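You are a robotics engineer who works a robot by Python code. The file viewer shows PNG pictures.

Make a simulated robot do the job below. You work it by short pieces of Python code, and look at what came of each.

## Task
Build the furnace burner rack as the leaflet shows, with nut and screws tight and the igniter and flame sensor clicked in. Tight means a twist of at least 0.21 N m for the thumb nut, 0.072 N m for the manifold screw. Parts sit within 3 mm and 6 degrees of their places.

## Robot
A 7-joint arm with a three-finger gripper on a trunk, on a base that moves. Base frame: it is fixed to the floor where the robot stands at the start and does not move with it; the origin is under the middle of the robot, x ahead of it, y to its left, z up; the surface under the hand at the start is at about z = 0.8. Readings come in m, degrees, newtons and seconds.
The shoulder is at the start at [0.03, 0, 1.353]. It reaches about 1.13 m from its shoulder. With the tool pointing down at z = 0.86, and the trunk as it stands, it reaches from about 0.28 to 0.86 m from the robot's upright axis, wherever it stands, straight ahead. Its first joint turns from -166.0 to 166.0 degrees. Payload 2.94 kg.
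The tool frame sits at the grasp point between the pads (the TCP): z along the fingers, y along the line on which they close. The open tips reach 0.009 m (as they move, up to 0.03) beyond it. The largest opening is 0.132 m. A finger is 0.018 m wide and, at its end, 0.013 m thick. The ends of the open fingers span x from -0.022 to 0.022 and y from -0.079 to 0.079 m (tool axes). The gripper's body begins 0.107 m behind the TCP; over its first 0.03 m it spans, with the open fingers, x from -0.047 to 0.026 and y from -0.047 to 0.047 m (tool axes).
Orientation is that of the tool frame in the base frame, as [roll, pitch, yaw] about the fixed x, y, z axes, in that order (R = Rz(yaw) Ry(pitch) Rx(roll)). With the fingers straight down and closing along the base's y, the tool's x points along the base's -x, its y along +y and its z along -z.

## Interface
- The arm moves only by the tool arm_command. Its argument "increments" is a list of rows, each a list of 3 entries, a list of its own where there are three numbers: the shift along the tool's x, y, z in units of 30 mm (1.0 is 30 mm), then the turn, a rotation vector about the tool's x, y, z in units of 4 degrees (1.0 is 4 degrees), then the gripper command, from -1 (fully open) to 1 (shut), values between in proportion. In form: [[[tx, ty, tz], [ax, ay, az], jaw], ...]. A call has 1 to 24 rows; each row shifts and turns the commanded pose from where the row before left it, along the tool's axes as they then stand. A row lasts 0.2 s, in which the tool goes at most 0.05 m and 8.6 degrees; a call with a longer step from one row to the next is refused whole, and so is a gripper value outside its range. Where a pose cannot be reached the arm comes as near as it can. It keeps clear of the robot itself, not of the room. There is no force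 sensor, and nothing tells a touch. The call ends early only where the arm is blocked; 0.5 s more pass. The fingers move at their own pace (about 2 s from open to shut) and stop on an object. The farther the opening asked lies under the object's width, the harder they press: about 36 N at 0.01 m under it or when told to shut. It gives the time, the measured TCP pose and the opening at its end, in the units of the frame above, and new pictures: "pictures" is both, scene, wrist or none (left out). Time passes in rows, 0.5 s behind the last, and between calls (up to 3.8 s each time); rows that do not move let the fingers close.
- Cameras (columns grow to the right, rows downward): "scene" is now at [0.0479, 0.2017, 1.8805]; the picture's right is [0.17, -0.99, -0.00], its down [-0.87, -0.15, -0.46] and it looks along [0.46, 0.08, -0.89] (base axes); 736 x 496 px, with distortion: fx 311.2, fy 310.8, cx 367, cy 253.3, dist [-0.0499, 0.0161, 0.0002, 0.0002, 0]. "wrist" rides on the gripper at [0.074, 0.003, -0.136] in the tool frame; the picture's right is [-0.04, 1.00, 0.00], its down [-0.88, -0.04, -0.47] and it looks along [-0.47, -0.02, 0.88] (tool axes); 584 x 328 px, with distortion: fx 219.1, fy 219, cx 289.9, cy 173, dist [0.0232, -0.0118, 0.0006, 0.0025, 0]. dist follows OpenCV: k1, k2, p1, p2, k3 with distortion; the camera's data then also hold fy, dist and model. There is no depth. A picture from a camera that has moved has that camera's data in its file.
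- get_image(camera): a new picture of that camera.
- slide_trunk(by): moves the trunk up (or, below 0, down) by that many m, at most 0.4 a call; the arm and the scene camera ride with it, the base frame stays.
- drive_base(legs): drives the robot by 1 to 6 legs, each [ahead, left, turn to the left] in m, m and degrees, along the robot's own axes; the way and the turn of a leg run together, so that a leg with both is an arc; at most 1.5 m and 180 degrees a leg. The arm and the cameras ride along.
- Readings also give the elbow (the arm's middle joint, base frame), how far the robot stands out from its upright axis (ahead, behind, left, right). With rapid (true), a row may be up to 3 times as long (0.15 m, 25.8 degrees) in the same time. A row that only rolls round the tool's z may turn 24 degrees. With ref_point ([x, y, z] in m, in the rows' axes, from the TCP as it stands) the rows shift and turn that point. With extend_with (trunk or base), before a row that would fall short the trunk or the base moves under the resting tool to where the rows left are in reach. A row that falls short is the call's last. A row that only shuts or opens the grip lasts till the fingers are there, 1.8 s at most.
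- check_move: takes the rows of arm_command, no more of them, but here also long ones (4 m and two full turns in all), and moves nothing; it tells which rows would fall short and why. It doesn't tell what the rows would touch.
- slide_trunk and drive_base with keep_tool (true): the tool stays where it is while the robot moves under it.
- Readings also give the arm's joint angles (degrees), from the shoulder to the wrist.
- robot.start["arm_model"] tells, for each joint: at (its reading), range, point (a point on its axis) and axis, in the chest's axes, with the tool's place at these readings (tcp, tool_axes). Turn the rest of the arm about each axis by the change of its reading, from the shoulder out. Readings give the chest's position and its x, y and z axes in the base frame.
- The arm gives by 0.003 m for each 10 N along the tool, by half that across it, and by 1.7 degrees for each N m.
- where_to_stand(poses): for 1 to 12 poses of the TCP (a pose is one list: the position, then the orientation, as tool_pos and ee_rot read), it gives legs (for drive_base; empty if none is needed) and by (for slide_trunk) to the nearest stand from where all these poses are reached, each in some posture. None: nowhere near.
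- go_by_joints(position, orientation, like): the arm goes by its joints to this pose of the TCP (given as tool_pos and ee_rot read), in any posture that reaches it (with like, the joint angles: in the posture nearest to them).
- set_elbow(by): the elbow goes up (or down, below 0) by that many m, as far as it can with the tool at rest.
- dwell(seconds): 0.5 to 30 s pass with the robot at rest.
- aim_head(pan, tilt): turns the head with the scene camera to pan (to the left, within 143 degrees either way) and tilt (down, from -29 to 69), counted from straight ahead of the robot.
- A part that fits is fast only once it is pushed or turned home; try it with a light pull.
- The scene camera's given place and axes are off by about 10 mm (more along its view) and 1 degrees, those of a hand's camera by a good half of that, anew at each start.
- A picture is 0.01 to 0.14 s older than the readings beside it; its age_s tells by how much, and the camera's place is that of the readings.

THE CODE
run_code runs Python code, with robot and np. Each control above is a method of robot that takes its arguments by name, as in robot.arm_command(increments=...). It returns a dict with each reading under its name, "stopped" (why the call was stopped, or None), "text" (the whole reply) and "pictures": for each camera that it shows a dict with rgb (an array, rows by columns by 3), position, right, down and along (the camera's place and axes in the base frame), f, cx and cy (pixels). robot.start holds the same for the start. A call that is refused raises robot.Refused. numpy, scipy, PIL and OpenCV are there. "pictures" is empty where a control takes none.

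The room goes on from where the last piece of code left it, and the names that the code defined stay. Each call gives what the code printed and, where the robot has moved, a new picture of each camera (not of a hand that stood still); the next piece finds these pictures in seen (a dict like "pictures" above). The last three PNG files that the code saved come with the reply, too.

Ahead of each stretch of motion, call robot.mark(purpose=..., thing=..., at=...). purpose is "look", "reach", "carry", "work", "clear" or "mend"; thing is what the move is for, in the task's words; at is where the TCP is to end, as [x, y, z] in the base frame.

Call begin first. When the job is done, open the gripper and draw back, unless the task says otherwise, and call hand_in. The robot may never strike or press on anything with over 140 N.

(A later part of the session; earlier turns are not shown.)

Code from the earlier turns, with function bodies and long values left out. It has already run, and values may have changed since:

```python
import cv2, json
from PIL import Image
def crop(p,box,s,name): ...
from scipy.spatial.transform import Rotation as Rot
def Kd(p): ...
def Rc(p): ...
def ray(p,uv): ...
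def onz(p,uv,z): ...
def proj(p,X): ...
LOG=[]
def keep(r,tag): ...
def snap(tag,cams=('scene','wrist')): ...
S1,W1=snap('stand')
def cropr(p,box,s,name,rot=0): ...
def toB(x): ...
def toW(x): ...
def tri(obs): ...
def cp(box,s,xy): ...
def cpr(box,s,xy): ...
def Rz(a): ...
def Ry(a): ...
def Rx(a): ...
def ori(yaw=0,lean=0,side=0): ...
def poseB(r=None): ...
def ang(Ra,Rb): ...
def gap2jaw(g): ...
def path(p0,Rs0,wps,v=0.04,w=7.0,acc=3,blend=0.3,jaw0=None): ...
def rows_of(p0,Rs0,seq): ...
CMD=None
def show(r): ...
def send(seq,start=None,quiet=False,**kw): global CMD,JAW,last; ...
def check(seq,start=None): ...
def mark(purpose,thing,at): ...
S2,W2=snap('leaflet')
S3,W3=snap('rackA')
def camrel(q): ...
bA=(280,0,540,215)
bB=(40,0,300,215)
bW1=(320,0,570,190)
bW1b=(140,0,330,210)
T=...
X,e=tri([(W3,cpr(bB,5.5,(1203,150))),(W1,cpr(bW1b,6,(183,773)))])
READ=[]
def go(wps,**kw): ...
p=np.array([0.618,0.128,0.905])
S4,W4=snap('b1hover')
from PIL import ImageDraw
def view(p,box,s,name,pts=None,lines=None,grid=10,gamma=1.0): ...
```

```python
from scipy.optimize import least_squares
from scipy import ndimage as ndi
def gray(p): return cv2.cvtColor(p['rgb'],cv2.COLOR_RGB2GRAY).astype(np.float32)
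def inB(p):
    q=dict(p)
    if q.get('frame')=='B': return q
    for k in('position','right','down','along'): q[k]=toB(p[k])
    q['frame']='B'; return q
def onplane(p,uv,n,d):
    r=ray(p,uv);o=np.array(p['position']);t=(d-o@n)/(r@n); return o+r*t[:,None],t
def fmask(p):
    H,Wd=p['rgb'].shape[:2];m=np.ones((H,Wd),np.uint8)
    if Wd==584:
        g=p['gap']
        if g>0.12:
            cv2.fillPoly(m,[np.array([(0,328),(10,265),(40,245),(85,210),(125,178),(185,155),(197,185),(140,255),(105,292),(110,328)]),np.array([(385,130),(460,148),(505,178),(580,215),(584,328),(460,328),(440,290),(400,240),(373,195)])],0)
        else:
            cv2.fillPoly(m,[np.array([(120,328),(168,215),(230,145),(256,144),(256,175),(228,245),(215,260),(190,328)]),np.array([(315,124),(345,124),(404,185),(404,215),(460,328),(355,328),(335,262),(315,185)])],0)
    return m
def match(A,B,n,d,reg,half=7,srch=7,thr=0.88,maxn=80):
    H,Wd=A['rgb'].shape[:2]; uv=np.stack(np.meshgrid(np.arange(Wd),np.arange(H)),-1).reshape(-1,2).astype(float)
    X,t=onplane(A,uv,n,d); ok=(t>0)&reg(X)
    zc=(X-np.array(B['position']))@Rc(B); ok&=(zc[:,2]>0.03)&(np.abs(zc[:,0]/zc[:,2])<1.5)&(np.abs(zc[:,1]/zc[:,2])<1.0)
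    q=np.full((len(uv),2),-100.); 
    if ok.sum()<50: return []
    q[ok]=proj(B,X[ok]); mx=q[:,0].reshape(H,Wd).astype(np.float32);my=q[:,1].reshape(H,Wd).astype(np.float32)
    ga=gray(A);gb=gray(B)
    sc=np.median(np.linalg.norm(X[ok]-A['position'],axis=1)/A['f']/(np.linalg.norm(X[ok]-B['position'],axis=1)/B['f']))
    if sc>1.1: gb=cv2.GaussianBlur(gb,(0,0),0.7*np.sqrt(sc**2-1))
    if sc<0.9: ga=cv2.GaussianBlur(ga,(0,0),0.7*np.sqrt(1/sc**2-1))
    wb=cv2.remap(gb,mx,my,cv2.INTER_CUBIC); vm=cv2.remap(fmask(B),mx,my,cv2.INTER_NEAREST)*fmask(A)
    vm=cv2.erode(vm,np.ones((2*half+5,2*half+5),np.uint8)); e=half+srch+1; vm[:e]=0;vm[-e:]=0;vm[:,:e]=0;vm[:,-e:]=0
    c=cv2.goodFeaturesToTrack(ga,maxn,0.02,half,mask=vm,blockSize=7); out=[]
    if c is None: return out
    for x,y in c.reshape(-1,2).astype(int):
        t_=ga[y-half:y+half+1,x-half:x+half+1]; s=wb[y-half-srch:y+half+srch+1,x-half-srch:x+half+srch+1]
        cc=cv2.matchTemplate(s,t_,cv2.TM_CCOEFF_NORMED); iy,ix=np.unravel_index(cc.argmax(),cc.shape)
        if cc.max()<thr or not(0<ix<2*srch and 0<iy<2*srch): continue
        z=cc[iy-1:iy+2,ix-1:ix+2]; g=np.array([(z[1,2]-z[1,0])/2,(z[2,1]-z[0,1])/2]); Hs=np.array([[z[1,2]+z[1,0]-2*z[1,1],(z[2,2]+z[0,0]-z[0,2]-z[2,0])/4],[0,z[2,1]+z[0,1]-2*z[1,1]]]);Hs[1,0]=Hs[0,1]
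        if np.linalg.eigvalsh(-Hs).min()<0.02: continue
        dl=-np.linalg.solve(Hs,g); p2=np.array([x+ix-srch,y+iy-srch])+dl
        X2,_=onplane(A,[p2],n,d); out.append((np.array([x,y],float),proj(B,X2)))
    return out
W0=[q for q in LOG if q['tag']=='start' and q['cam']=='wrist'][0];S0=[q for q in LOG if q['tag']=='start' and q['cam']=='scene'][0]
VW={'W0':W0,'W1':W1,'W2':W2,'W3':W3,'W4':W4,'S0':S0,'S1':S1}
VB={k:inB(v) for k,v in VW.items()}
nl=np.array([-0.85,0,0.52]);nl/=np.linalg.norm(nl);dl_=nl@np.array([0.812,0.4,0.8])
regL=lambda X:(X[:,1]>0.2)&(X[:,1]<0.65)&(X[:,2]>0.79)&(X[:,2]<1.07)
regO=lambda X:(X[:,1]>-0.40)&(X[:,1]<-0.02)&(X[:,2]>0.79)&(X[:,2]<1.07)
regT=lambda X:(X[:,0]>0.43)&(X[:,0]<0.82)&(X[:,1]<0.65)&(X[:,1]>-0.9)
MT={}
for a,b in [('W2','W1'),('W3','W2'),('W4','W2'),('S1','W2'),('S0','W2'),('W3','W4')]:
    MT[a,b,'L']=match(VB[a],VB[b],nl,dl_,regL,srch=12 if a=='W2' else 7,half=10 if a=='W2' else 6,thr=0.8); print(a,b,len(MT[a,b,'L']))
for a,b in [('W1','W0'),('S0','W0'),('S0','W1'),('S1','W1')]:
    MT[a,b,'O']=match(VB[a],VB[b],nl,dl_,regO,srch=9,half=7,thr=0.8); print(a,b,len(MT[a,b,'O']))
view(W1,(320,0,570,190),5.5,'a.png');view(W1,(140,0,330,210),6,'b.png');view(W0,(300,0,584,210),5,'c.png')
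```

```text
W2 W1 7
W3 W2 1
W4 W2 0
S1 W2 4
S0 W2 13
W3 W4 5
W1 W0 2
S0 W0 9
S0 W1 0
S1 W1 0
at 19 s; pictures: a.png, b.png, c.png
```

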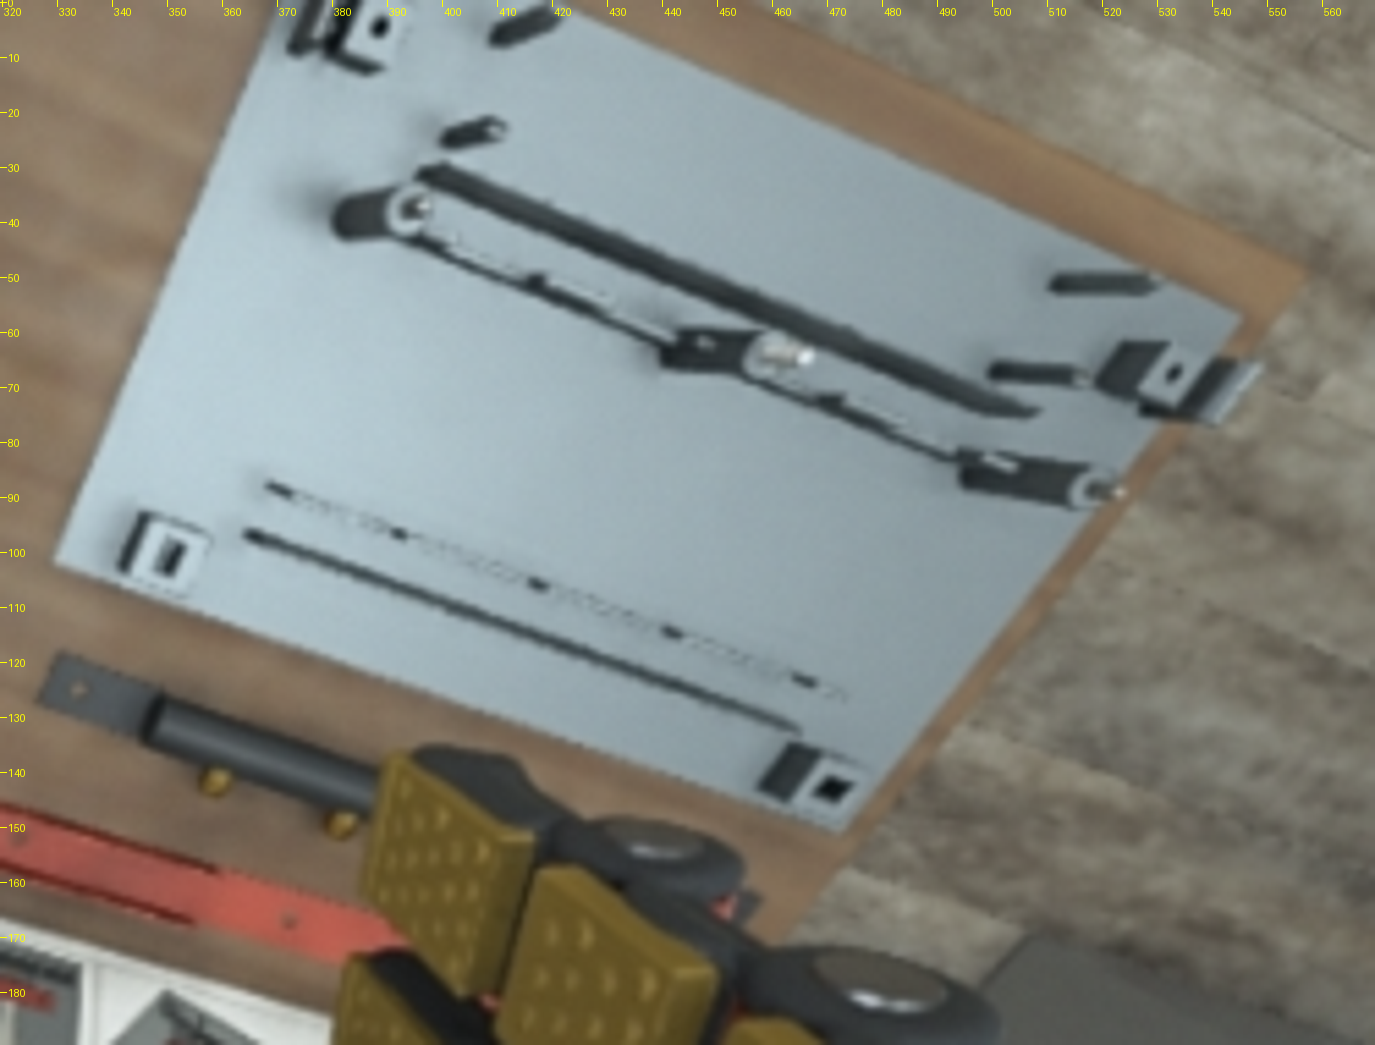

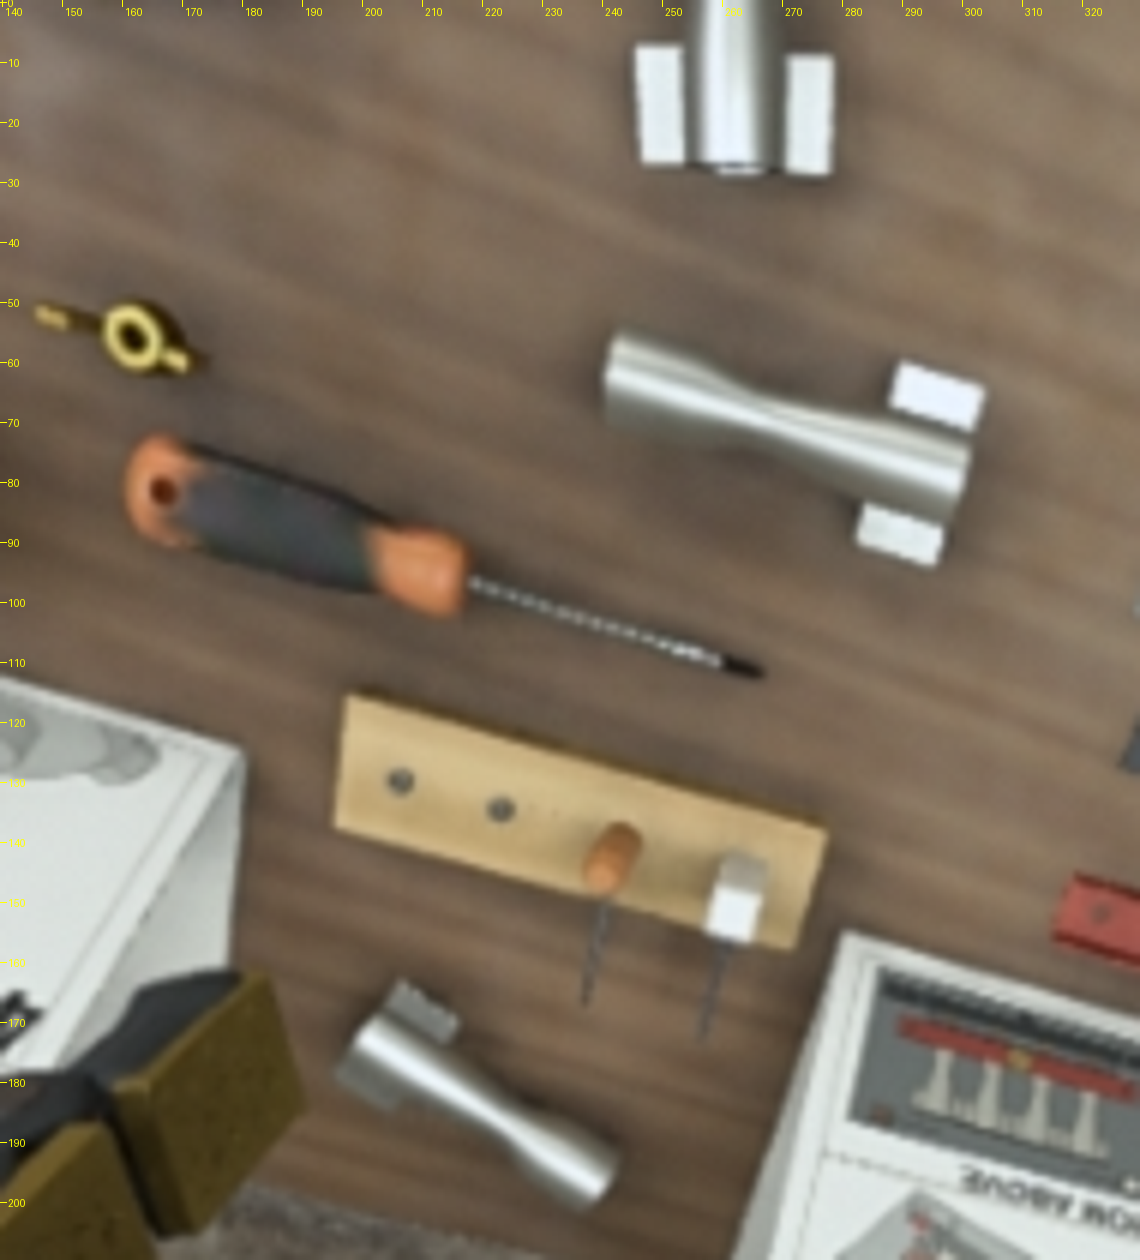

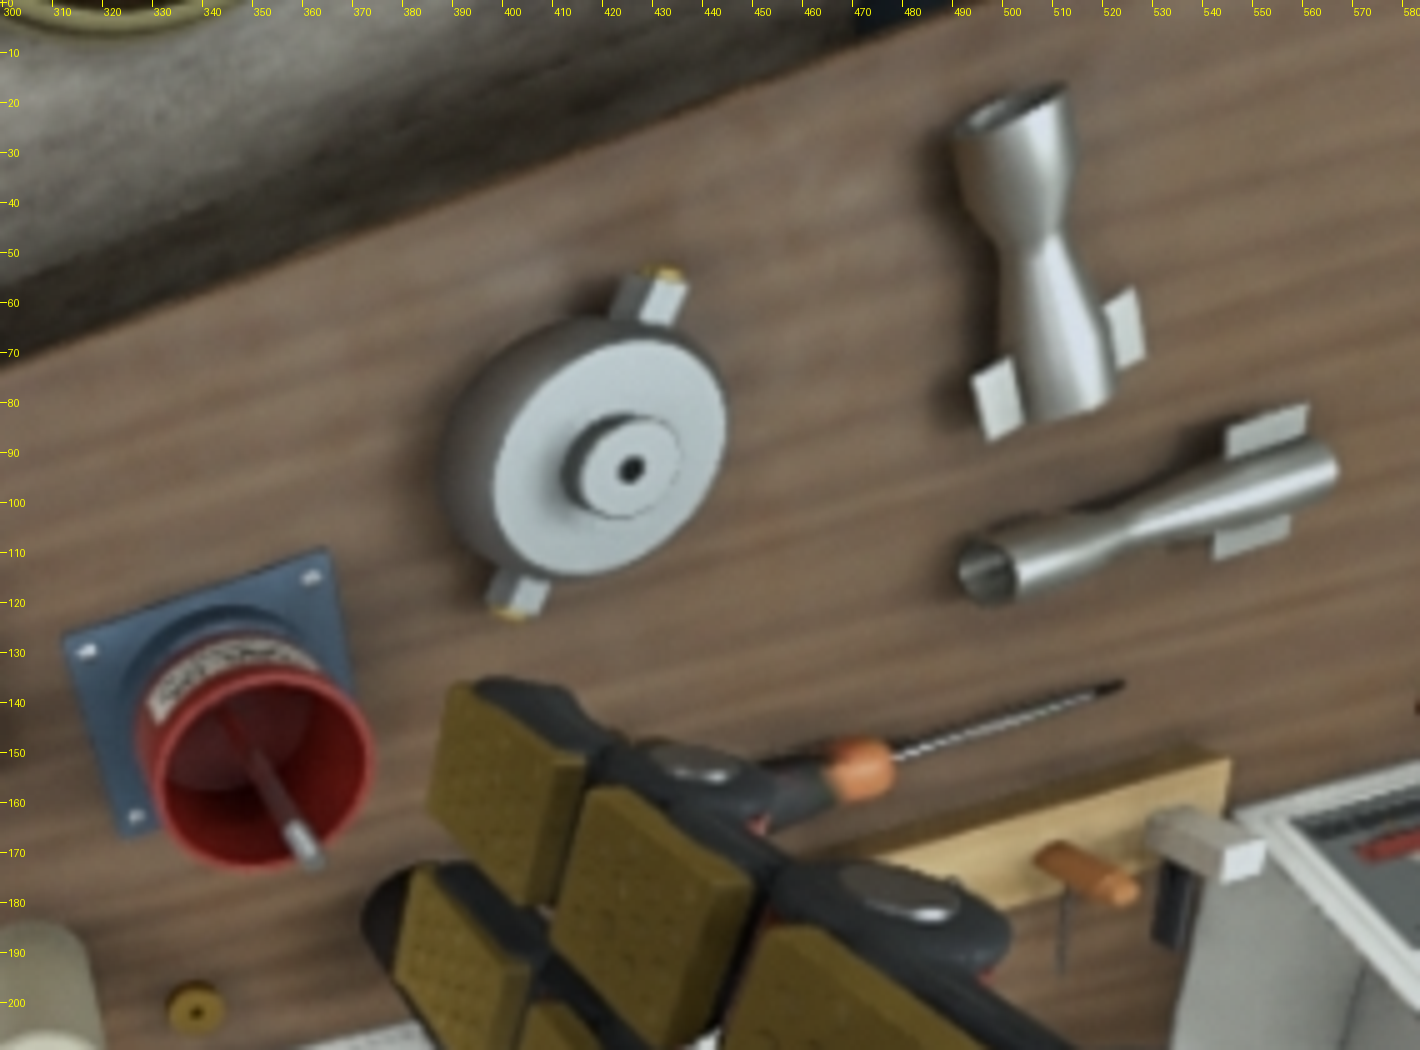

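```python
OBS={}  # name -> {view:(uv,sigma)}
def add(v,box,s,d,rot=False,sig=0.4):
    for k,xy in d.items(): OBS.setdefault(k,{})[v]=(np.array(cpr(box,s,xy) if rot else cp(box,s,xy)),sig)
add('W4',(210,55),7,dict(b1Fi=(349,770),b1Fh=(371,918),b1Ni=(695,751),b1Nh=(695,905),b2Rh=(908,141),b2Ri=(1126,75),b2Lh=(972,534),b2Li=(1162,482)))
add('W4',(40,0),6,dict(scrA=(292,160),scrB=(400,447),dtip=(1035,888),blkNL=(813,1101),igFR=(427,1047),igNR=(540,1043),igNL=(578,1130),igFL=(466,1133),seTop=(366,810),seTip=(96,770)))
add('W4',(190,210),6,dict(pBR=(488,90),pFR=(1377,87),sockR=(563,270),mhR=(320,192),mRF=(271,146),mRN=(363,146),stC=(143,522)))
add('W1',(320,0),5.5,dict(pBR=(54,563),pBL=(843,833),pFL=(1243,316),holeR=(380,27),holeL=(1174,373),sockR=(171,556),sockL=(833,789),mhR=(80,690),mRN=(60,652),mRF=(37,699),stC=(290,921),stR=(19,840),postR=(410,210),postL=(1096,491),postC=(771,355),tabFL=(1310,273)))
add('W1',(140,0),6,dict(b2Ri=(635,45),b2Rh=(641,164),b2Li=(834,56),b2Lh=(832,175),b1Ni=(901,360),b1Nh=(986,386),b1Fi=(855,542),b1Fh=(936,567),dtip=(766,674),scrA=(400,783),scrB=(501,811),blkNL=(828,833),igNR=(713,886),igNL=(763,896),igFL=(754,943),igFR=(705,934),seTop=(602,875),seTip=(584,1005)))
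add('W0',(300,0),5,dict(b2Ri=(971,375),b2Rh=(988,441),b2Li=(1134,287),b2Lh=(1146,356),b1Ni=(1225,429),b1Nh=(1308,403),b1Fi=(1214,561),b1Fh=(1290,535),dtip=(1125,683),blkNL=(1231,759),igNR=(1225,850),igNL=(1262,840),igFL=(1262,872),igFR=(1224,882),seTop=(1127,892),seTip=(1062,973),nut=(196,1013)))
add('W3',bB,5.5,dict(b1Fh=(1129,62),b1Fi=(1245,56),b1Nh=(1284,250),b1Ni=(1405,241),holeR=(1162,965),postR=(975,607),postC=(92,628)),rot=True)
add('W3',bA,5.5,dict(holeL=(312,1036),postL=(502,654)),rot=True)
add('W3',(160,140,410,265),6,dict(mhR=(1341,303),mRF=(1384,272),mRN=(1409,337),stC=(789,143)),rot=True)
add('S1',(340,165),7,dict(pFL=(75,542),pFR=(855,938),pBR=(1028,542),pBL=(298,212),holeL=(157,500),holeR=(828,832),sockL=(351,241),sockR=(952,513),mhR=(996,440),stC=(785,214),tabFL=(22,573)))
add('S0',(220,180),6,dict(pFL=(68,848),pFR=(660,773),pBR=(636,477),pBL=(84,541),holeL=(105,793),holeR=(608,727),mhR=(587,422),stC=(389,357),scrA=(955,245),scrB=(902,251)),sig=0.5)
add('S0',(400,190),7,dict(nut=(386,216)))
def blob(p,uv,r=3,dark=True):
    g=gray(p);uv=np.array(uv,float)
    for _ in range(6):
        yy,xx=np.mgrid[int(uv[1])-r-2:int(uv[1])+r+3,int(uv[0])-r-2:int(uv[0])+r+3]; yy=np.clip(yy,0,g.shape[0]-1)
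        d=np.hypot(xx-uv[0],yy-uv[1]);v=g[yy,xx];bg=np.median(v[(d>r-0.5)&(d<r+1)])
        w=np.clip((bg-v) if dark else (v-bg),0,None);w=np.clip(w-0.25*w[d<r].max(),0,None)*np.clip(r+.5-d,0,1)
        uv=np.array([(w*xx).sum(),(w*yy).sum()])/w.sum()
    return uv
OBS['nut']['W1']=(blob(W1,(44,60),3),0.4); print(OBS['nut'])
def rv(x): return Rot.from_rotvec(np.radians(x)).as_matrix()
def fproj(C,Rm,p,X):
    Xc=(X-C)@Rm;x=Xc[...,0]/Xc[...,2];y=Xc[...,1]/Xc[...,2];k1,k2,p1,p2,k3=p['dist'];r2=x*x+y*y;f=1+k1*r2+k2*r2*r2
    return np.stack([p['f']*(x*f+2*p1*x*y+p2*(r2+2*x*x))+p['cx'],p['fy']*(y*f+p1*(r2+2*y*y)+2*p2*x*y)+p['cy']],-1)
CAL={'W':np.zeros(6),'S':np.zeros(6)};NZ={}
def campose(p,m,nz):
    Rm=p['_R'] if '_R' in p else Rc(p)
    return p['position']+Rm@m[:3]/1000+nz[:3]/1000, rv(nz[3:])@Rm@rv(m[3:])
def mk(p,C,Rm):
    q={k:v for k,v in p.items() if k!='_R'};q['position']=C;q['right'],q['down'],q['along']=Rm.T;return q
def cal(k): return mk(VB[k],*campose(VB[k],CAL[k[0]],NZ.get(k,np.zeros(6))))
def BA(extra={},verbose=True):
    global PT
    O={k:v for k,v in {**OBS,**extra}.items() if len(v)>1}; names=list(O); vs=sorted({v for o in O.values() for v in o})
    for v in vs: VB[v]['_R']=Rc(VB[v])
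    cv={v:cal(v) for v in vs}
    X0=np.array([tri([(cv[v],o[0]) for v,o in O[n].items()])[0] for n in names])
    idx={v:[i for i,n in enumerate(names) if v in O[n]] for v in vs}; uv={v:np.array([O[names[i]][v][0] for i in idx[v]]) for v in vs}; sg={v:np.array([O[names[i]][v][1] for i in idx[v]])[:,None] for v in vs}
    nv=len(vs)
    def res(x,raw=False):
        m={'W':x[:6],'S':x[6:12]};nz=x[12:12+6*nv].reshape(-1,6);X=x[12+6*nv:].reshape(-1,3)/1000;out=[];rw={}
        for j,v in enumerate(vs):
            e=fproj(*campose(VB[v],m[v[0]],nz[j]),VB[v],X[idx[v]])-uv[v];rw[v]=e;e=e/sg[v];out.append((e/(1+(e**2).sum(1,keepdims=True)/6)**0.35).ravel())
        out+=[m['W']/np.array([4,4,4,.5,.5,.5]),m['S']/np.array([8,8,12,1,1,1]),(nz/np.array([.9,.9,.9,.1,.1,.1])).ravel()]
        return rw if raw else np.concatenate(out)
    x0=np.r_[CAL['W'],CAL['S'],np.concatenate([NZ.get(v,np.zeros(6)) for v in vs]),X0.ravel()*1000]
    s=least_squares(res,x0,method='lm',max_nfev=20000);x=s.x
    CAL['W']=x[:6];CAL['S']=x[6:12]
    for j,v in enumerate(vs): NZ[v]=x[12+6*j:18+6*j]
    PT=dict(zip(names,x[12+6*nv:].reshape(-1,3)/1000)); sd=np.sqrt(np.diag(np.linalg.inv(s.jac.T@s.jac)))
    if verbose:
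        print('W',CAL['W'],sd[:6]);print('S',CAL['S'],sd[6:12]);rw=res(x,True)
        for v in vs: print(v,len(idx[v]),'rms',np.sqrt((rw[v]**2).mean()).round(2),NZ[v],[(names[i],e.round(1).tolist()) for i,e in zip(idx[v],rw[v]) if np.abs(e).max()>0.9][:5])
BA()
for k,v in PT.items(): print(k,v)
```

```text
{'W0': (array([338.8, 202.2]), 0.4), 'S0': (array([454.7143, 220.4286]), 0.4), 'W1': (array([43.0285, 59.8425]), 0.4)}
W [ 2.8801  3.1901  3.2765 -0.171   0.1868 -0.6528] [0.9807 2.1301 3.2336 0.1445 0.1177 0.1232]
S [-0.4264  1.7878 -5.003  -0.7325  0.2501  0.2597] [4.4606 4.9967 4.1493 0.2791 0.2418 0.1615]
S0 11 rms 0.21 [ 0.0265 -0.106   0.1043 -0.036  -0.0169  0.0042] []
S1 11 rms 0.17 [-0.1168  0.0564 -0.0899  0.0138  0.0412 -0.0076] []
W0 17 rms 0.24 [-0.0329  0.1286 -0.0349  0.0048  0.0209  0.0157] []
W1 34 rms 0.26 [-0.1467  0.0456  0.3189  0.0334  0.0019 -0.0413] []
W3 13 rms 0.18 [ 0.3854 -0.1825 -0.143  -0.0226 -0.0098  0.0002] []
W4 25 rms 0.15 [-0.1155  0.0579 -0.1553  0.009  -0.014   0.0487] []
b1Fi [0.6458 0.163  0.827 ]
b1Fh [0.6447 0.1906 0.8265]
b1Ni [0.5924 0.161  0.8256]
b1Nh [0.5912 0.1884 0.8262]
b2Rh [0.5675 0.075  0.8257]
b2Ri [0.5407 0.068  0.8245]
b2Lh [0.5535 0.1271 0.826 ]
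b2Li [0.5273 0.1201 0.8255]
scrA [0.7689 0.0365 0.8354]
scrB [0.7687 0.0709 0.8353]
dtip [0.6982 0.1467 0.8163]
blkNL [0.7423 0.1831 0.8298]
igFR [0.7747 0.1511 0.8671]
igNR [0.758  0.1506 0.8663]
igNL [0.7586 0.1667 0.865 ]
igFL [0.7757 0.1672 0.8659]
seTop [0.7666 0.1134 0.8682]
seTip [0.8293 0.1149 0.8424]
pBR [0.6404 0.2626 0.8111]
pFR [0.4411 0.2625 0.8123]
sockR [0.6235 0.2969 0.8321]
mhR [0.6815 0.2911 0.8134]
mRF [0.6915 0.2771 0.813 ]
mRN [0.6705 0.2781 0.8123]
stC [0.7468 0.4173 0.8133]
pBL [0.6408 0.6114 0.8124]
pFL [0.4427 0.6109 0.8126]
holeR [0.4678 0.2893 0.8307]
holeL [0.4687 0.5861 0.8302]
sockL [0.6245 0.577  0.8314]
postR [0.5097 0.312  0.8575]
postL [0.5105 0.5628 0.857 ]
postC [0.5098 0.4375 0.8577]
tabFL [0.4231 0.6259 0.8078]
nut [ 0.7327 -0.2714  0.8254]
at 19 s; pictures: none, as the robot has not moved
```

```python
wr=[q for q in LOG if q['cam']=='wrist']
MG_p=np.array([0.074,0.003,-0.136]);MG_R=Rot.from_matrix([camrel(q)[1] for q in wr]).mean().as_matrix()
print(np.mean([camrel(q)[0] for q in wr],0),MG_R)
def camT():
    p=dict(W4);return mk(p,MG_p+MG_R@CAL['W'][:3]/1000,MG_R@rv(CAL['W'][3:]))
CT=camT();print(CT['position'])
for n,b,xy,y in [('near+',bA,(824,425),.0662),('near-',bA,(851,290),.0662),('far+',bA,(866,222),.0662),('far-',bA,(886,112),.0662),('th+',bB,(645,290),-.0662),('th-',bB,(603,165),-.0662),('near root+',bA,(700,345),.0662),('th root+',bB,(745,170),-.0662)]:
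    print(n,onplane(CT,[cpr(b,5.5,xy)],np.array([0,1.,0]),y)[0])
for n,xy,y in [('near+',(766,518),.0249),('near-',(764,675),.0249),('far+',(760,752),.0249),('far-',(756,880),.0249),('th+',(293,655),-.0249),('th-',(306,795),-.0249),('th root+',(232,752),-.0249),('near root+',(815,598),.0249)]:
    print(n,onplane(CT,[cp((210,55),7,xy)],np.array([0,1.,0]),y)[0])
view(W3,(365,125,470,235),11,'a.png',gamma=0.7,grid=5);view(W3,(110,145,210,245),11,'b.png',gamma=0.7,grid=5);view(W4,(225,120,350,210),11,'c.png',gamma=0.7,grid=5)
```

```text
[ 0.0736  0.0031 -0.1358] [[-0.0428 -0.8783 -0.4762]
 [ 0.9991 -0.0379 -0.0201]
 [-0.0004 -0.4766  0.8791]]
[ 0.0695  0.0057 -0.1346]
near+ [[ 0.0212  0.0662 -0.0026]]
near- [[ 0.0041  0.0662 -0.0026]]
far+ [[-0.0055  0.0662 -0.0021]]
far- [[-0.0218  0.0662 -0.0024]]
th+ [[ 0.0102 -0.0662 -0.0067]]
th- [[-0.0078 -0.0662 -0.0056]]
near root+ [[ 0.0232  0.0662 -0.0305]]
th root+ [[ 0.0084 -0.0662 -0.0309]]
near+ [[0.021  0.0249 0.0204]]
near- [[0.0047 0.0249 0.0174]]
far+ [[-0.005   0.0249  0.0186]]
far- [[-0.0213  0.0249  0.0183]]
th+ [[ 0.0092 -0.0249  0.0158]]
th- [[-0.0062 -0.0249  0.0134]]
th root+ [[ 0.0128 -0.0249 -0.0153]]
near root+ [[ 0.0248  0.0249 -0.014 ]]
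at 19 s; pictures: a.png, b.png, c.png
```

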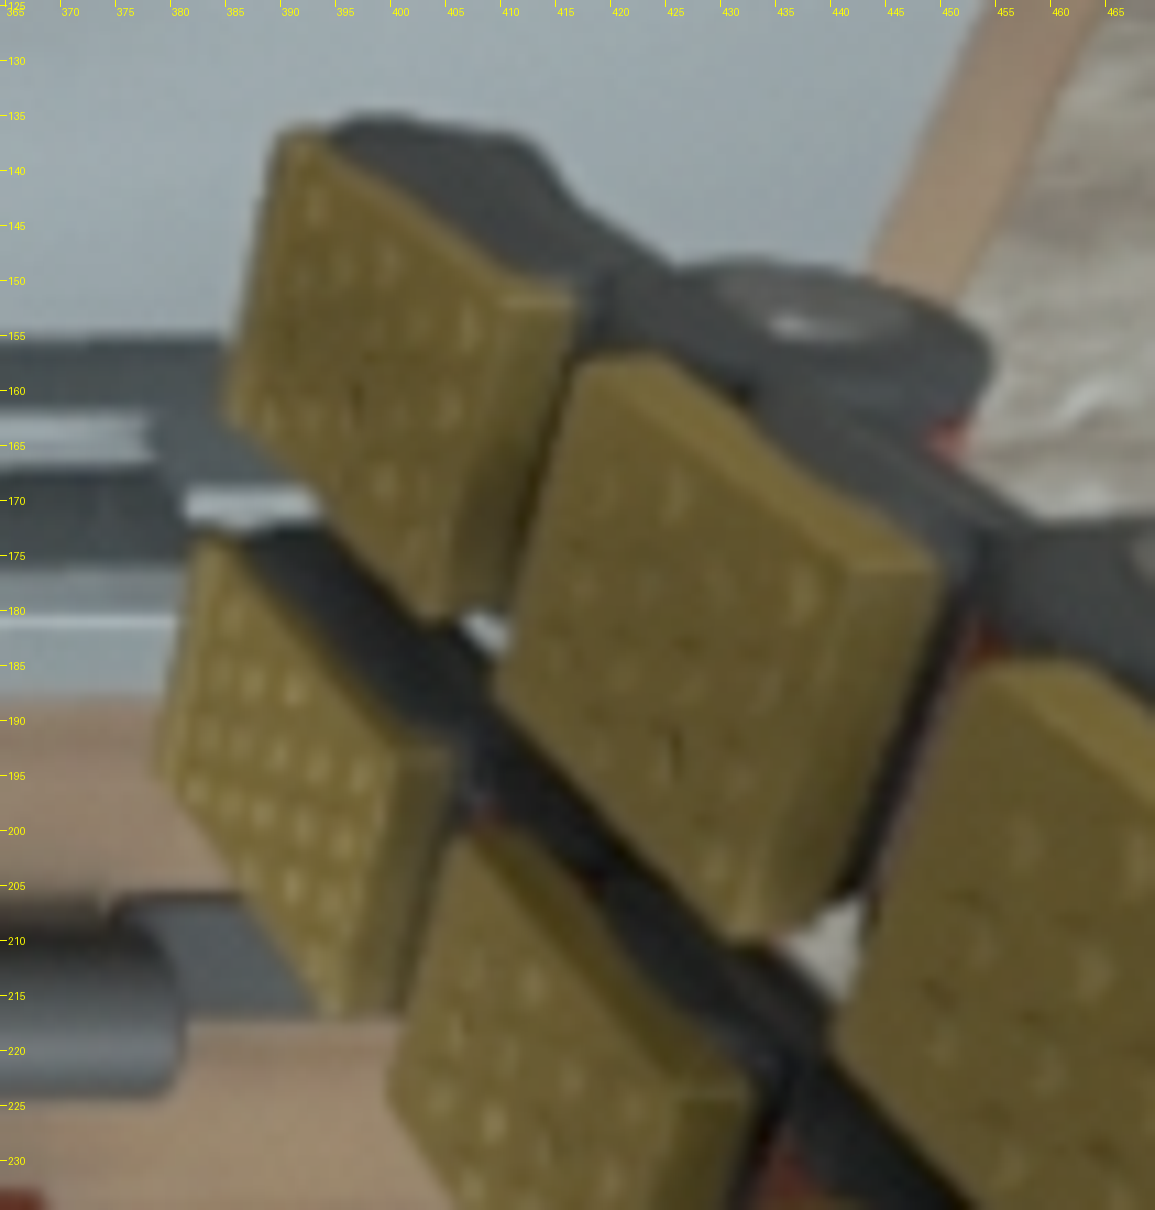

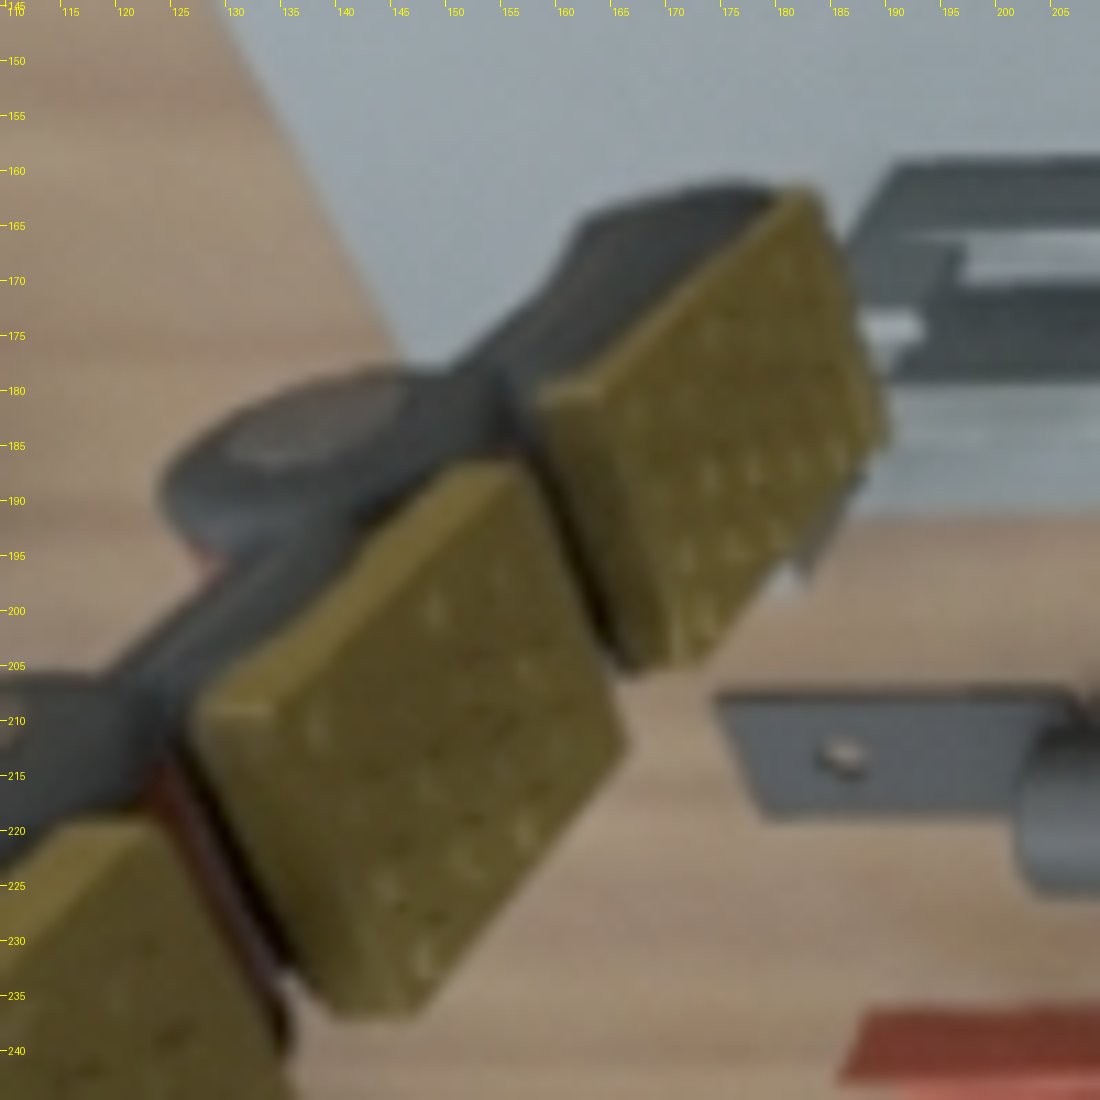

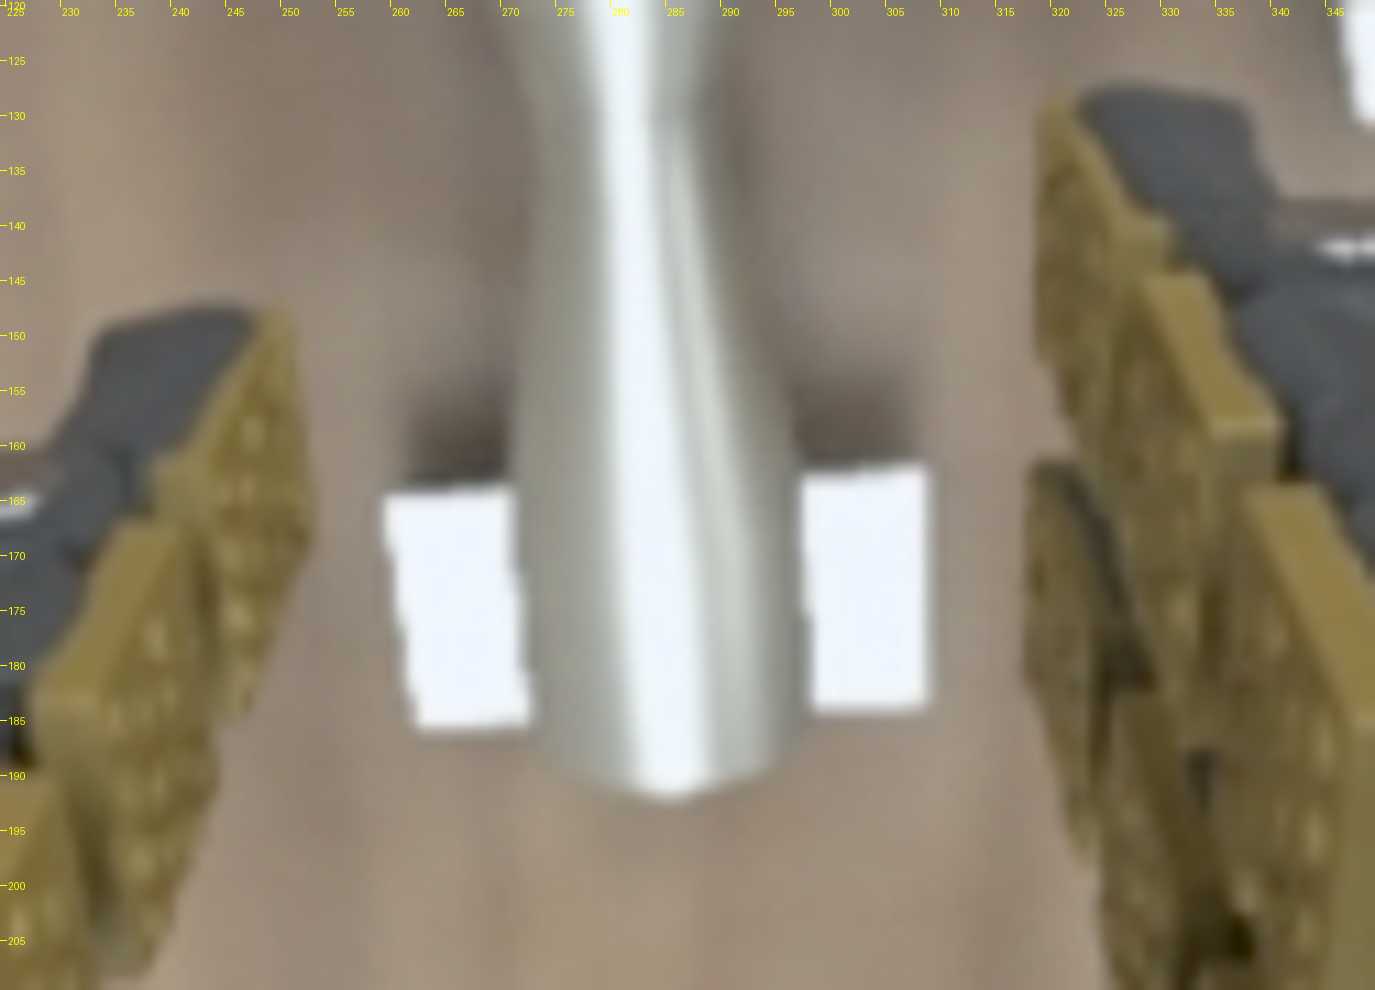

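```python
cv_={k:cal(k) for k in VB}
for n,a,b,c in [('TR',(1022,83),(1148,366),(1342,125)),('BR',(1103,680),(790,960),(1138,1037)),('TL',(65,186),(248,62),None),('BL',(268,778),(62,652),None)]:
    o=[(cv_['S0'],cp((200,140),8,a)),(cv_['S1'],cp((390,55),6,b))]
    if c: o.append((cv_['W1'],cpr((240,140,470,328),6,c)))
    X,e=tri(o);print(n,X,e); PT['leaf'+n]=X
L4=np.array([PT['leaf'+n] for n in('TR','BR','TL','BL')]);d_=L4[0]-L4[1]
nl=np.array([-d_[2],0,d_[0]]);nl/=np.linalg.norm(nl);dl_=nl@L4[1];print(nl)
def automatch(pairs,n,d,reg,tag,**kw):
    ex={}
    for a,b in pairs:
        m=match(cal(a),cal(b),n,d,reg,**kw);print(a,b,len(m),end='; ')
        for i,(p,q) in enumerate(m): ex[f'{tag}{a}{b}{i}']={a:(p,0.35),b:(q,0.35)}
    return ex
regL=lambda X:(X[:,1]>0.19)&(X[:,1]<0.63)&(X[:,2]>0.80)&(X[:,2]<1.08)
regO=lambda X:(X[:,1]>-0.42)&(X[:,1]<0.0)&(X[:,2]>0.80)&(X[:,2]<1.08)
EX=automatch([('W1','W2'),('W3','W2'),('W4','W2'),('S1','W2'),('S0','W2')],nl,dl_,regL,'L',half=6,srch=5,thr=0.85,maxn=22)
EX.update(automatch([('W1','W0'),('S0','W0'),('S1','W0')],nl,dl_,regO,'O',half=6,srch=6,thr=0.85,maxn=14))
import time;t0=time.time();BA(EX);print(time.time()-t0)
for k in('pBR','pFR','pBL','pFL','tabFL','b1Fh','holeR'):print(k,PT[k])
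CT=camT();print(CT['position'])
ims=[]
for nm,S,Wv,g,zt in(('S1',S1,W1,.066,0.009),('S4',S4,W4,.025,0.03)):
    VB[nm]=VB.get(nm,inB(S));c=cal(nm);p,R=poseB(Wv)
    P3=[p+R@np.array(x) for x in[(0,0,0),(0,-g-.006,zt),(.013,g+.006,zt),(-.013,g+.006,zt),(0,-g-.006,zt-.01),(.013,g+.006,zt-.01),(-.013,g+.006,zt-.01)]]
    uv=proj(c,P3);m=uv[0].astype(int);view(S,(m[0]-55,m[1]-55,m[0]+55,m[1]+30),11,nm+'.png',pts=uv,gamma=0.7)
```

```text
TR [0.9338 0.2015 1.0757] [array([ 0.1, -0.1]), array([-0. ,  0.1]), array([0.3, 0. ])]
BR [0.7829 0.2005 0.8174] [array([0.3, 0.1]), array([0.1, 0. ]), array([0.4, 0.4])]
TL [0.943  0.6246 1.0689] [array([-0.2, -0.1]), array([0.2, 0.2])]
BL [0.7892 0.6222 0.8109] [array([0.1, 0. ]), array([-0.1, -0.1])]
[-0.8635  0.      0.5044]
W1 W2 22; W3 W2 22; W4 W2 0; S1 W2 22; S0 W2 21; W1 W0 14; S0 W0 13; S1 W0 13; W [ 3.0588  0.535   8.7851 -0.116   0.1723 -0.6208] [0.8741 1.5742 1.9164 0.1163 0.0987 0.1087]
S [-0.1966  3.3716  1.6466 -0.8018  0.2605  0.309 ] [2.7348 3.5434 2.5599 0.19   0.1522 0.1333]
S0 45 rms 0.12 [-0.0013 -0.0121  0.1029 -0.036  -0.0116  0.0232] []
S1 46 rms 0.09 [-0.0366 -0.004  -0.1309  0.0169  0.0376 -0.0271] []
W0 57 rms 0.13 [-0.125   0.2048  0.0139 -0.003   0.022   0.0414] []
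W1 70 rms 0.18 [-0.2569 -0.0439  0.0999  0.0357 -0.0175 -0.0488] []
W2 87 rms 0.02 [ 0.6767  0.2971  0.3229  0.0267 -0.012   0.0269] []
W3 35 rms 0.11 [-0.1002 -0.5126 -0.2516 -0.0498  0.031  -0.03  ] []
W4 25 rms 0.15 [-0.1566  0.0707 -0.157   0.0155 -0.0074  0.047 ] []
5.132364749908447
pBR [0.6403 0.2624 0.8051]
pFR [0.4412 0.2625 0.8064]
pBL [0.6408 0.6106 0.8067]
pFL [0.443  0.6104 0.8069]
tabFL [0.4235 0.6253 0.8023]
b1Fh [0.6444 0.1906 0.8205]
holeR [0.4679 0.2893 0.8249]
[ 0.0692  0.0059 -0.1285]
at 19 s; pictures: S1.png, S4.png
```

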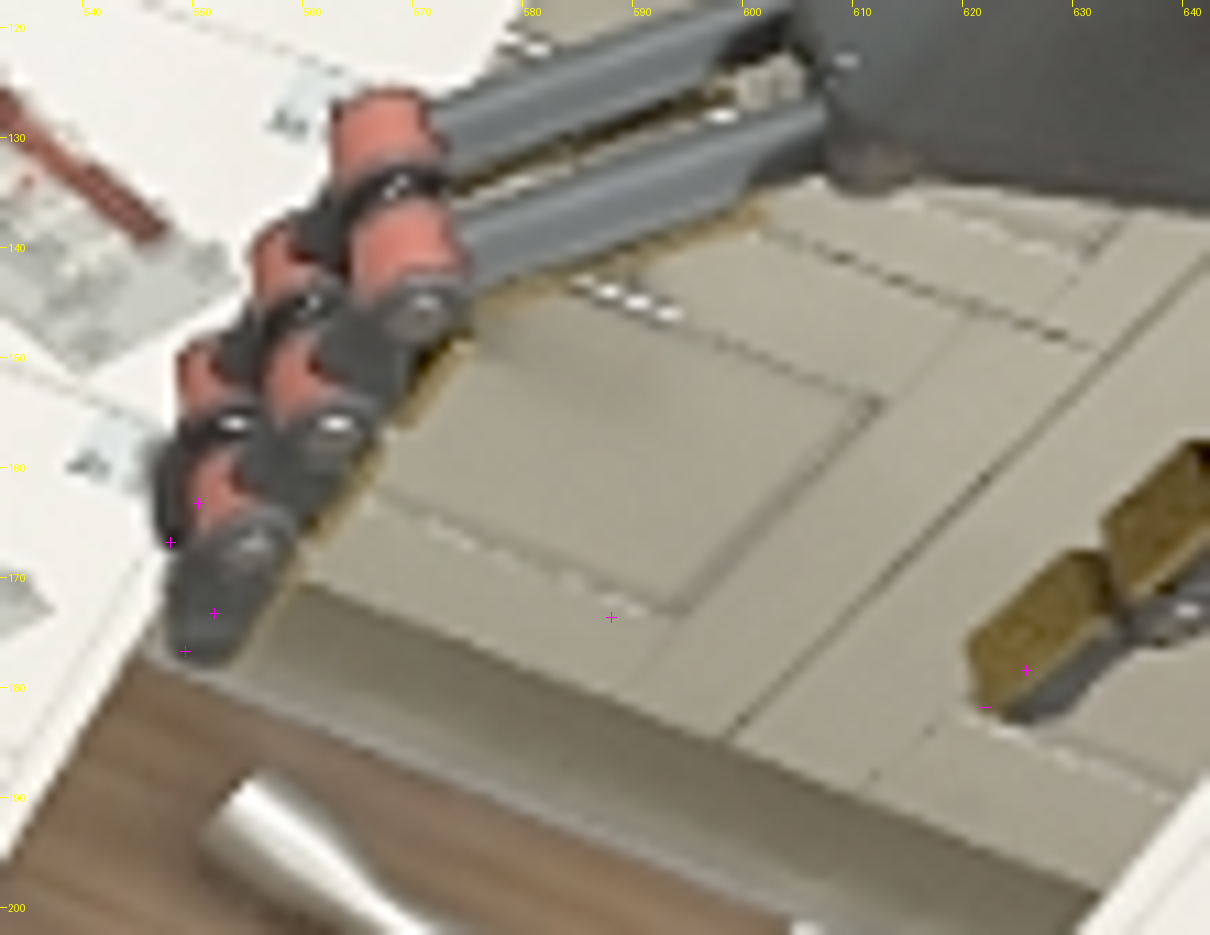

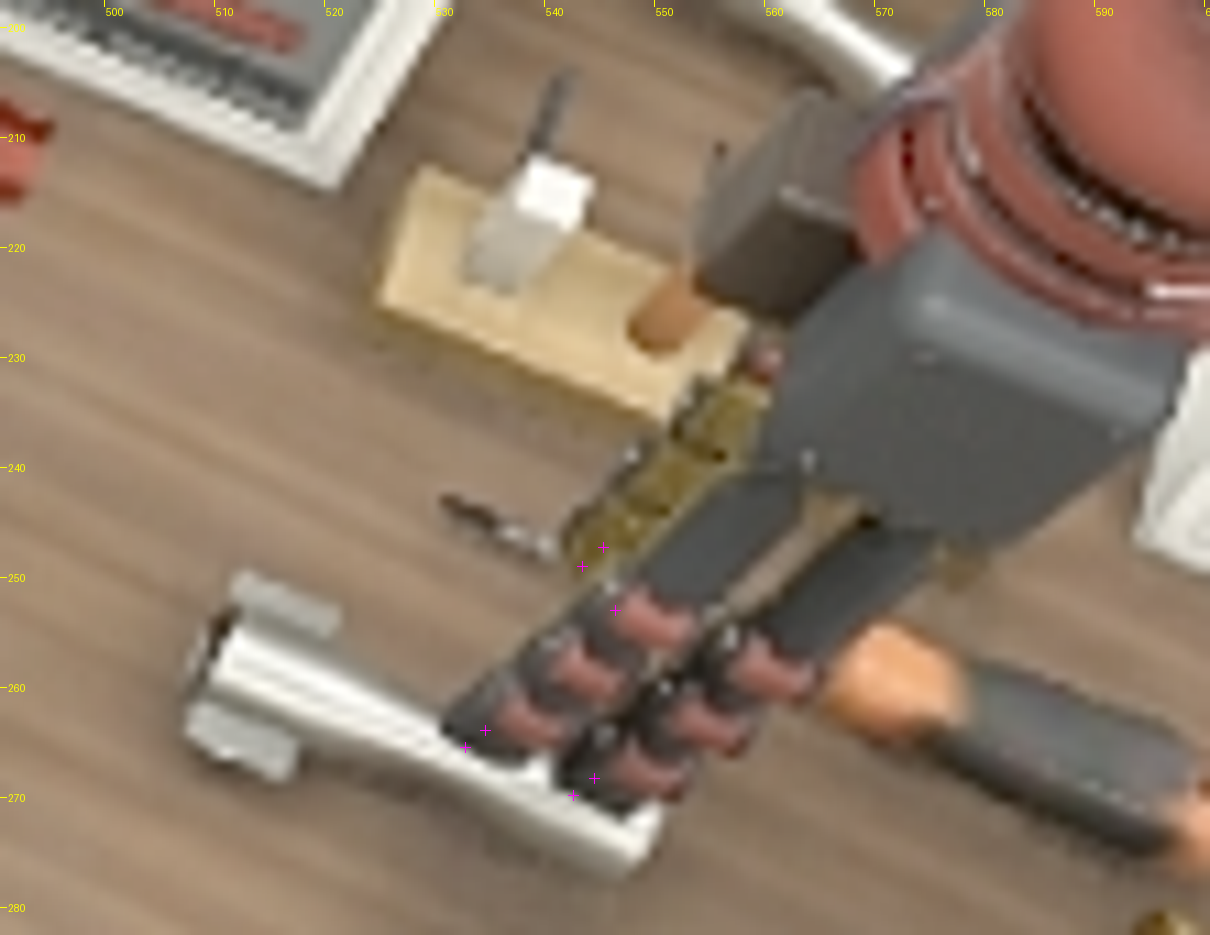

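```python
import inspect
def BA(extra={},verbose=True):
    global PT
    O={k:v for k,v in {**OBS,**extra}.items() if len(v)>1}; names=list(O); vs=sorted({v for o in O.values() for v in o})
    for v in vs: VB[v]['_R']=Rc(VB[v])
    cv={v:cal(v) for v in vs}
    X0=np.array([tri([(cv[v],o[0]) for v,o in O[n].items()])[0] for n in names])
    idx={v:[i for i,n in enumerate(names) if v in O[n]] for v in vs}; uv={v:np.array([O[names[i]][v][0] for i in idx[v]]) for v in vs}; sg={v:np.array([O[names[i]][v][1] for i in idx[v]])[:,None] for v in vs}
    nv=len(vs)
    def res(x,raw=False):
        m={'W':x[:6],'S':x[6:12]};nz=x[12:12+6*nv].reshape(-1,6);X=x[12+6*nv:].reshape(-1,3)/1000;out=[];rw={}
        for j,v in enumerate(vs):
            e=fproj(*campose(VB[v],m[v[0]],nz[j]),VB[v],X[idx[v]])-uv[v];rw[v]=e;e=e/sg[v];out.append((e/(1+(e**2).sum(1,keepdims=True)/6)**0.35).ravel())
        cz=(MG_p+MG_R@m['W'][:3]/1000)[2]
        out+=[m['W']/np.array([5,5,9,.5,.5,.5]),m['S']/np.array([8,8,14,1,1,1]),(nz/np.array([.8,.8,.8,.1,.1,.1])).ravel(),[(cz+0.1255)/0.0015]]
        return rw if raw else np.concatenate(out)
    x0=np.r_[CAL['W'],CAL['S'],np.concatenate([NZ.get(v,np.zeros(6)) for v in vs]),X0.ravel()*1000]
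    s=least_squares(res,x0,method='lm',max_nfev=20000);x=s.x
    CAL['W']=x[:6];CAL['S']=x[6:12]
    for j,v in enumerate(vs): NZ[v]=x[12+6*j:18+6*j]
    PT=dict(zip(names,x[12+6*nv:].reshape(-1,3)/1000)); sd=np.sqrt(np.diag(np.linalg.inv(s.jac.T@s.jac)))
    if verbose:
        print('W',CAL['W'],sd[:6]);print('S',CAL['S'],sd[6:12]);rw=res(x,True)
        for v in vs: print(v,len(idx[v]),'rms',np.sqrt((rw[v]**2).mean()).round(2),NZ[v],[(names[i],e.round(1).tolist()) for i,e in zip(idx[v],rw[v]) if np.abs(e).max()>0.9][:5])
for k in OBS:
    for v in OBS[k]: OBS[k][v]=(OBS[k][v][0],0.3 if v[0]=='W' else 0.35)
EX={k:{v:(o[0],0.2) for v,o in d.items()} for k,d in EX.items()}
BA(EX);CT=camT();print(CT['position'])
for k in OBS:
    if k in PT:print(k,PT[k])
c3=cal('W3');c1=cal('W1');c4=cal('W4')
def onp(c,uv,ax,val):
    n=np.zeros(3);n[ax]=1;return onplane(c,[uv],n,val)[0][0]
view(W3,(275,45,480,125),7,'a.png',gamma=0.7,grid=5);view(W3,(100,45,305,125),7,'b.png',gamma=0.7,grid=5);view(W3,(180,148,395,198),7,'c.png',gamma=0.7,grid=5)
```

```text
W [ 2.862  -0.9955 11.2489 -0.1302  0.1457 -0.574 ] [0.7505 1.0106 1.0988 0.1013 0.0854 0.0943]
S [-0.063   4.4316  3.8778 -0.7894  0.2647  0.3556] [2.1711 2.9584 1.9328 0.1637 0.1287 0.1164]
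S0 45 rms 0.12 [-0.0431  0.0112  0.0911 -0.0354 -0.006   0.0238] []
S1 46 rms 0.1 [ 0.0118  0.0013 -0.1229  0.02    0.0328 -0.0282] []
W0 57 rms 0.14 [-0.0986  0.1904  0.0675 -0.002   0.0213  0.042 ] []
W1 70 rms 0.19 [-0.0478 -0.1544  0.229   0.0518 -0.0443 -0.0612] [('igFR', [0.0, -1.1])]
W2 87 rms 0.01 [0.0559 0.2476 0.1572 0.0213 0.0205 0.0376] []
W3 35 rms 0.11 [ 0.1974 -0.2736 -0.2343 -0.0472  0.0258 -0.0257] []
W4 25 rms 0.14 [-0.0754 -0.0224 -0.1874  0.0125 -0.0192  0.0408] []
[ 0.0694  0.0057 -0.1256]
b1Fi [0.646  0.1628 0.818 ]
b1Fh [0.6449 0.1903 0.8175]
b1Ni [0.5926 0.1609 0.8166]
b1Nh [0.5915 0.1882 0.8173]
b2Rh [0.5676 0.075  0.8166]
b2Ri [0.5407 0.0681 0.8153]
b2Lh [0.5537 0.1271 0.817 ]
b2Li [0.5275 0.1201 0.8165]
scrA [0.7687 0.0361 0.8266]
scrB [0.7686 0.0705 0.8265]
dtip [0.6983 0.1463 0.8073]
blkNL [0.7424 0.1827 0.8208]
igFR [0.7741 0.1503 0.8587]
igNR [0.7582 0.1503 0.8572]
igNL [0.7584 0.1662 0.8564]
igFL [0.7758 0.1667 0.8569]
seTop [0.7667 0.113  0.8592]
seTip [0.8294 0.1144 0.8334]
pBR [0.6408 0.2623 0.8021]
pFR [0.4417 0.2625 0.8034]
sockR [0.624  0.2966 0.8231]
mhR [0.6819 0.2907 0.8044]
mRF [0.6919 0.2767 0.804 ]
mRN [0.6709 0.2777 0.8033]
stC [0.7473 0.4166 0.8042]
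pBL [0.6419 0.6108 0.8037]
pFL [0.4438 0.6107 0.8038]
holeR [0.4684 0.2893 0.822 ]
holeL [0.4699 0.5857 0.8216]
sockL [0.6254 0.5763 0.8227]
postR [0.5103 0.312  0.8487]
postL [0.5116 0.5622 0.8485]
postC [0.5107 0.4372 0.849 ]
tabFL [0.4245 0.6257 0.7993]
nut [ 0.7322 -0.2717  0.8164]
at 19 s; pictures: a.png, b.png, c.png
```

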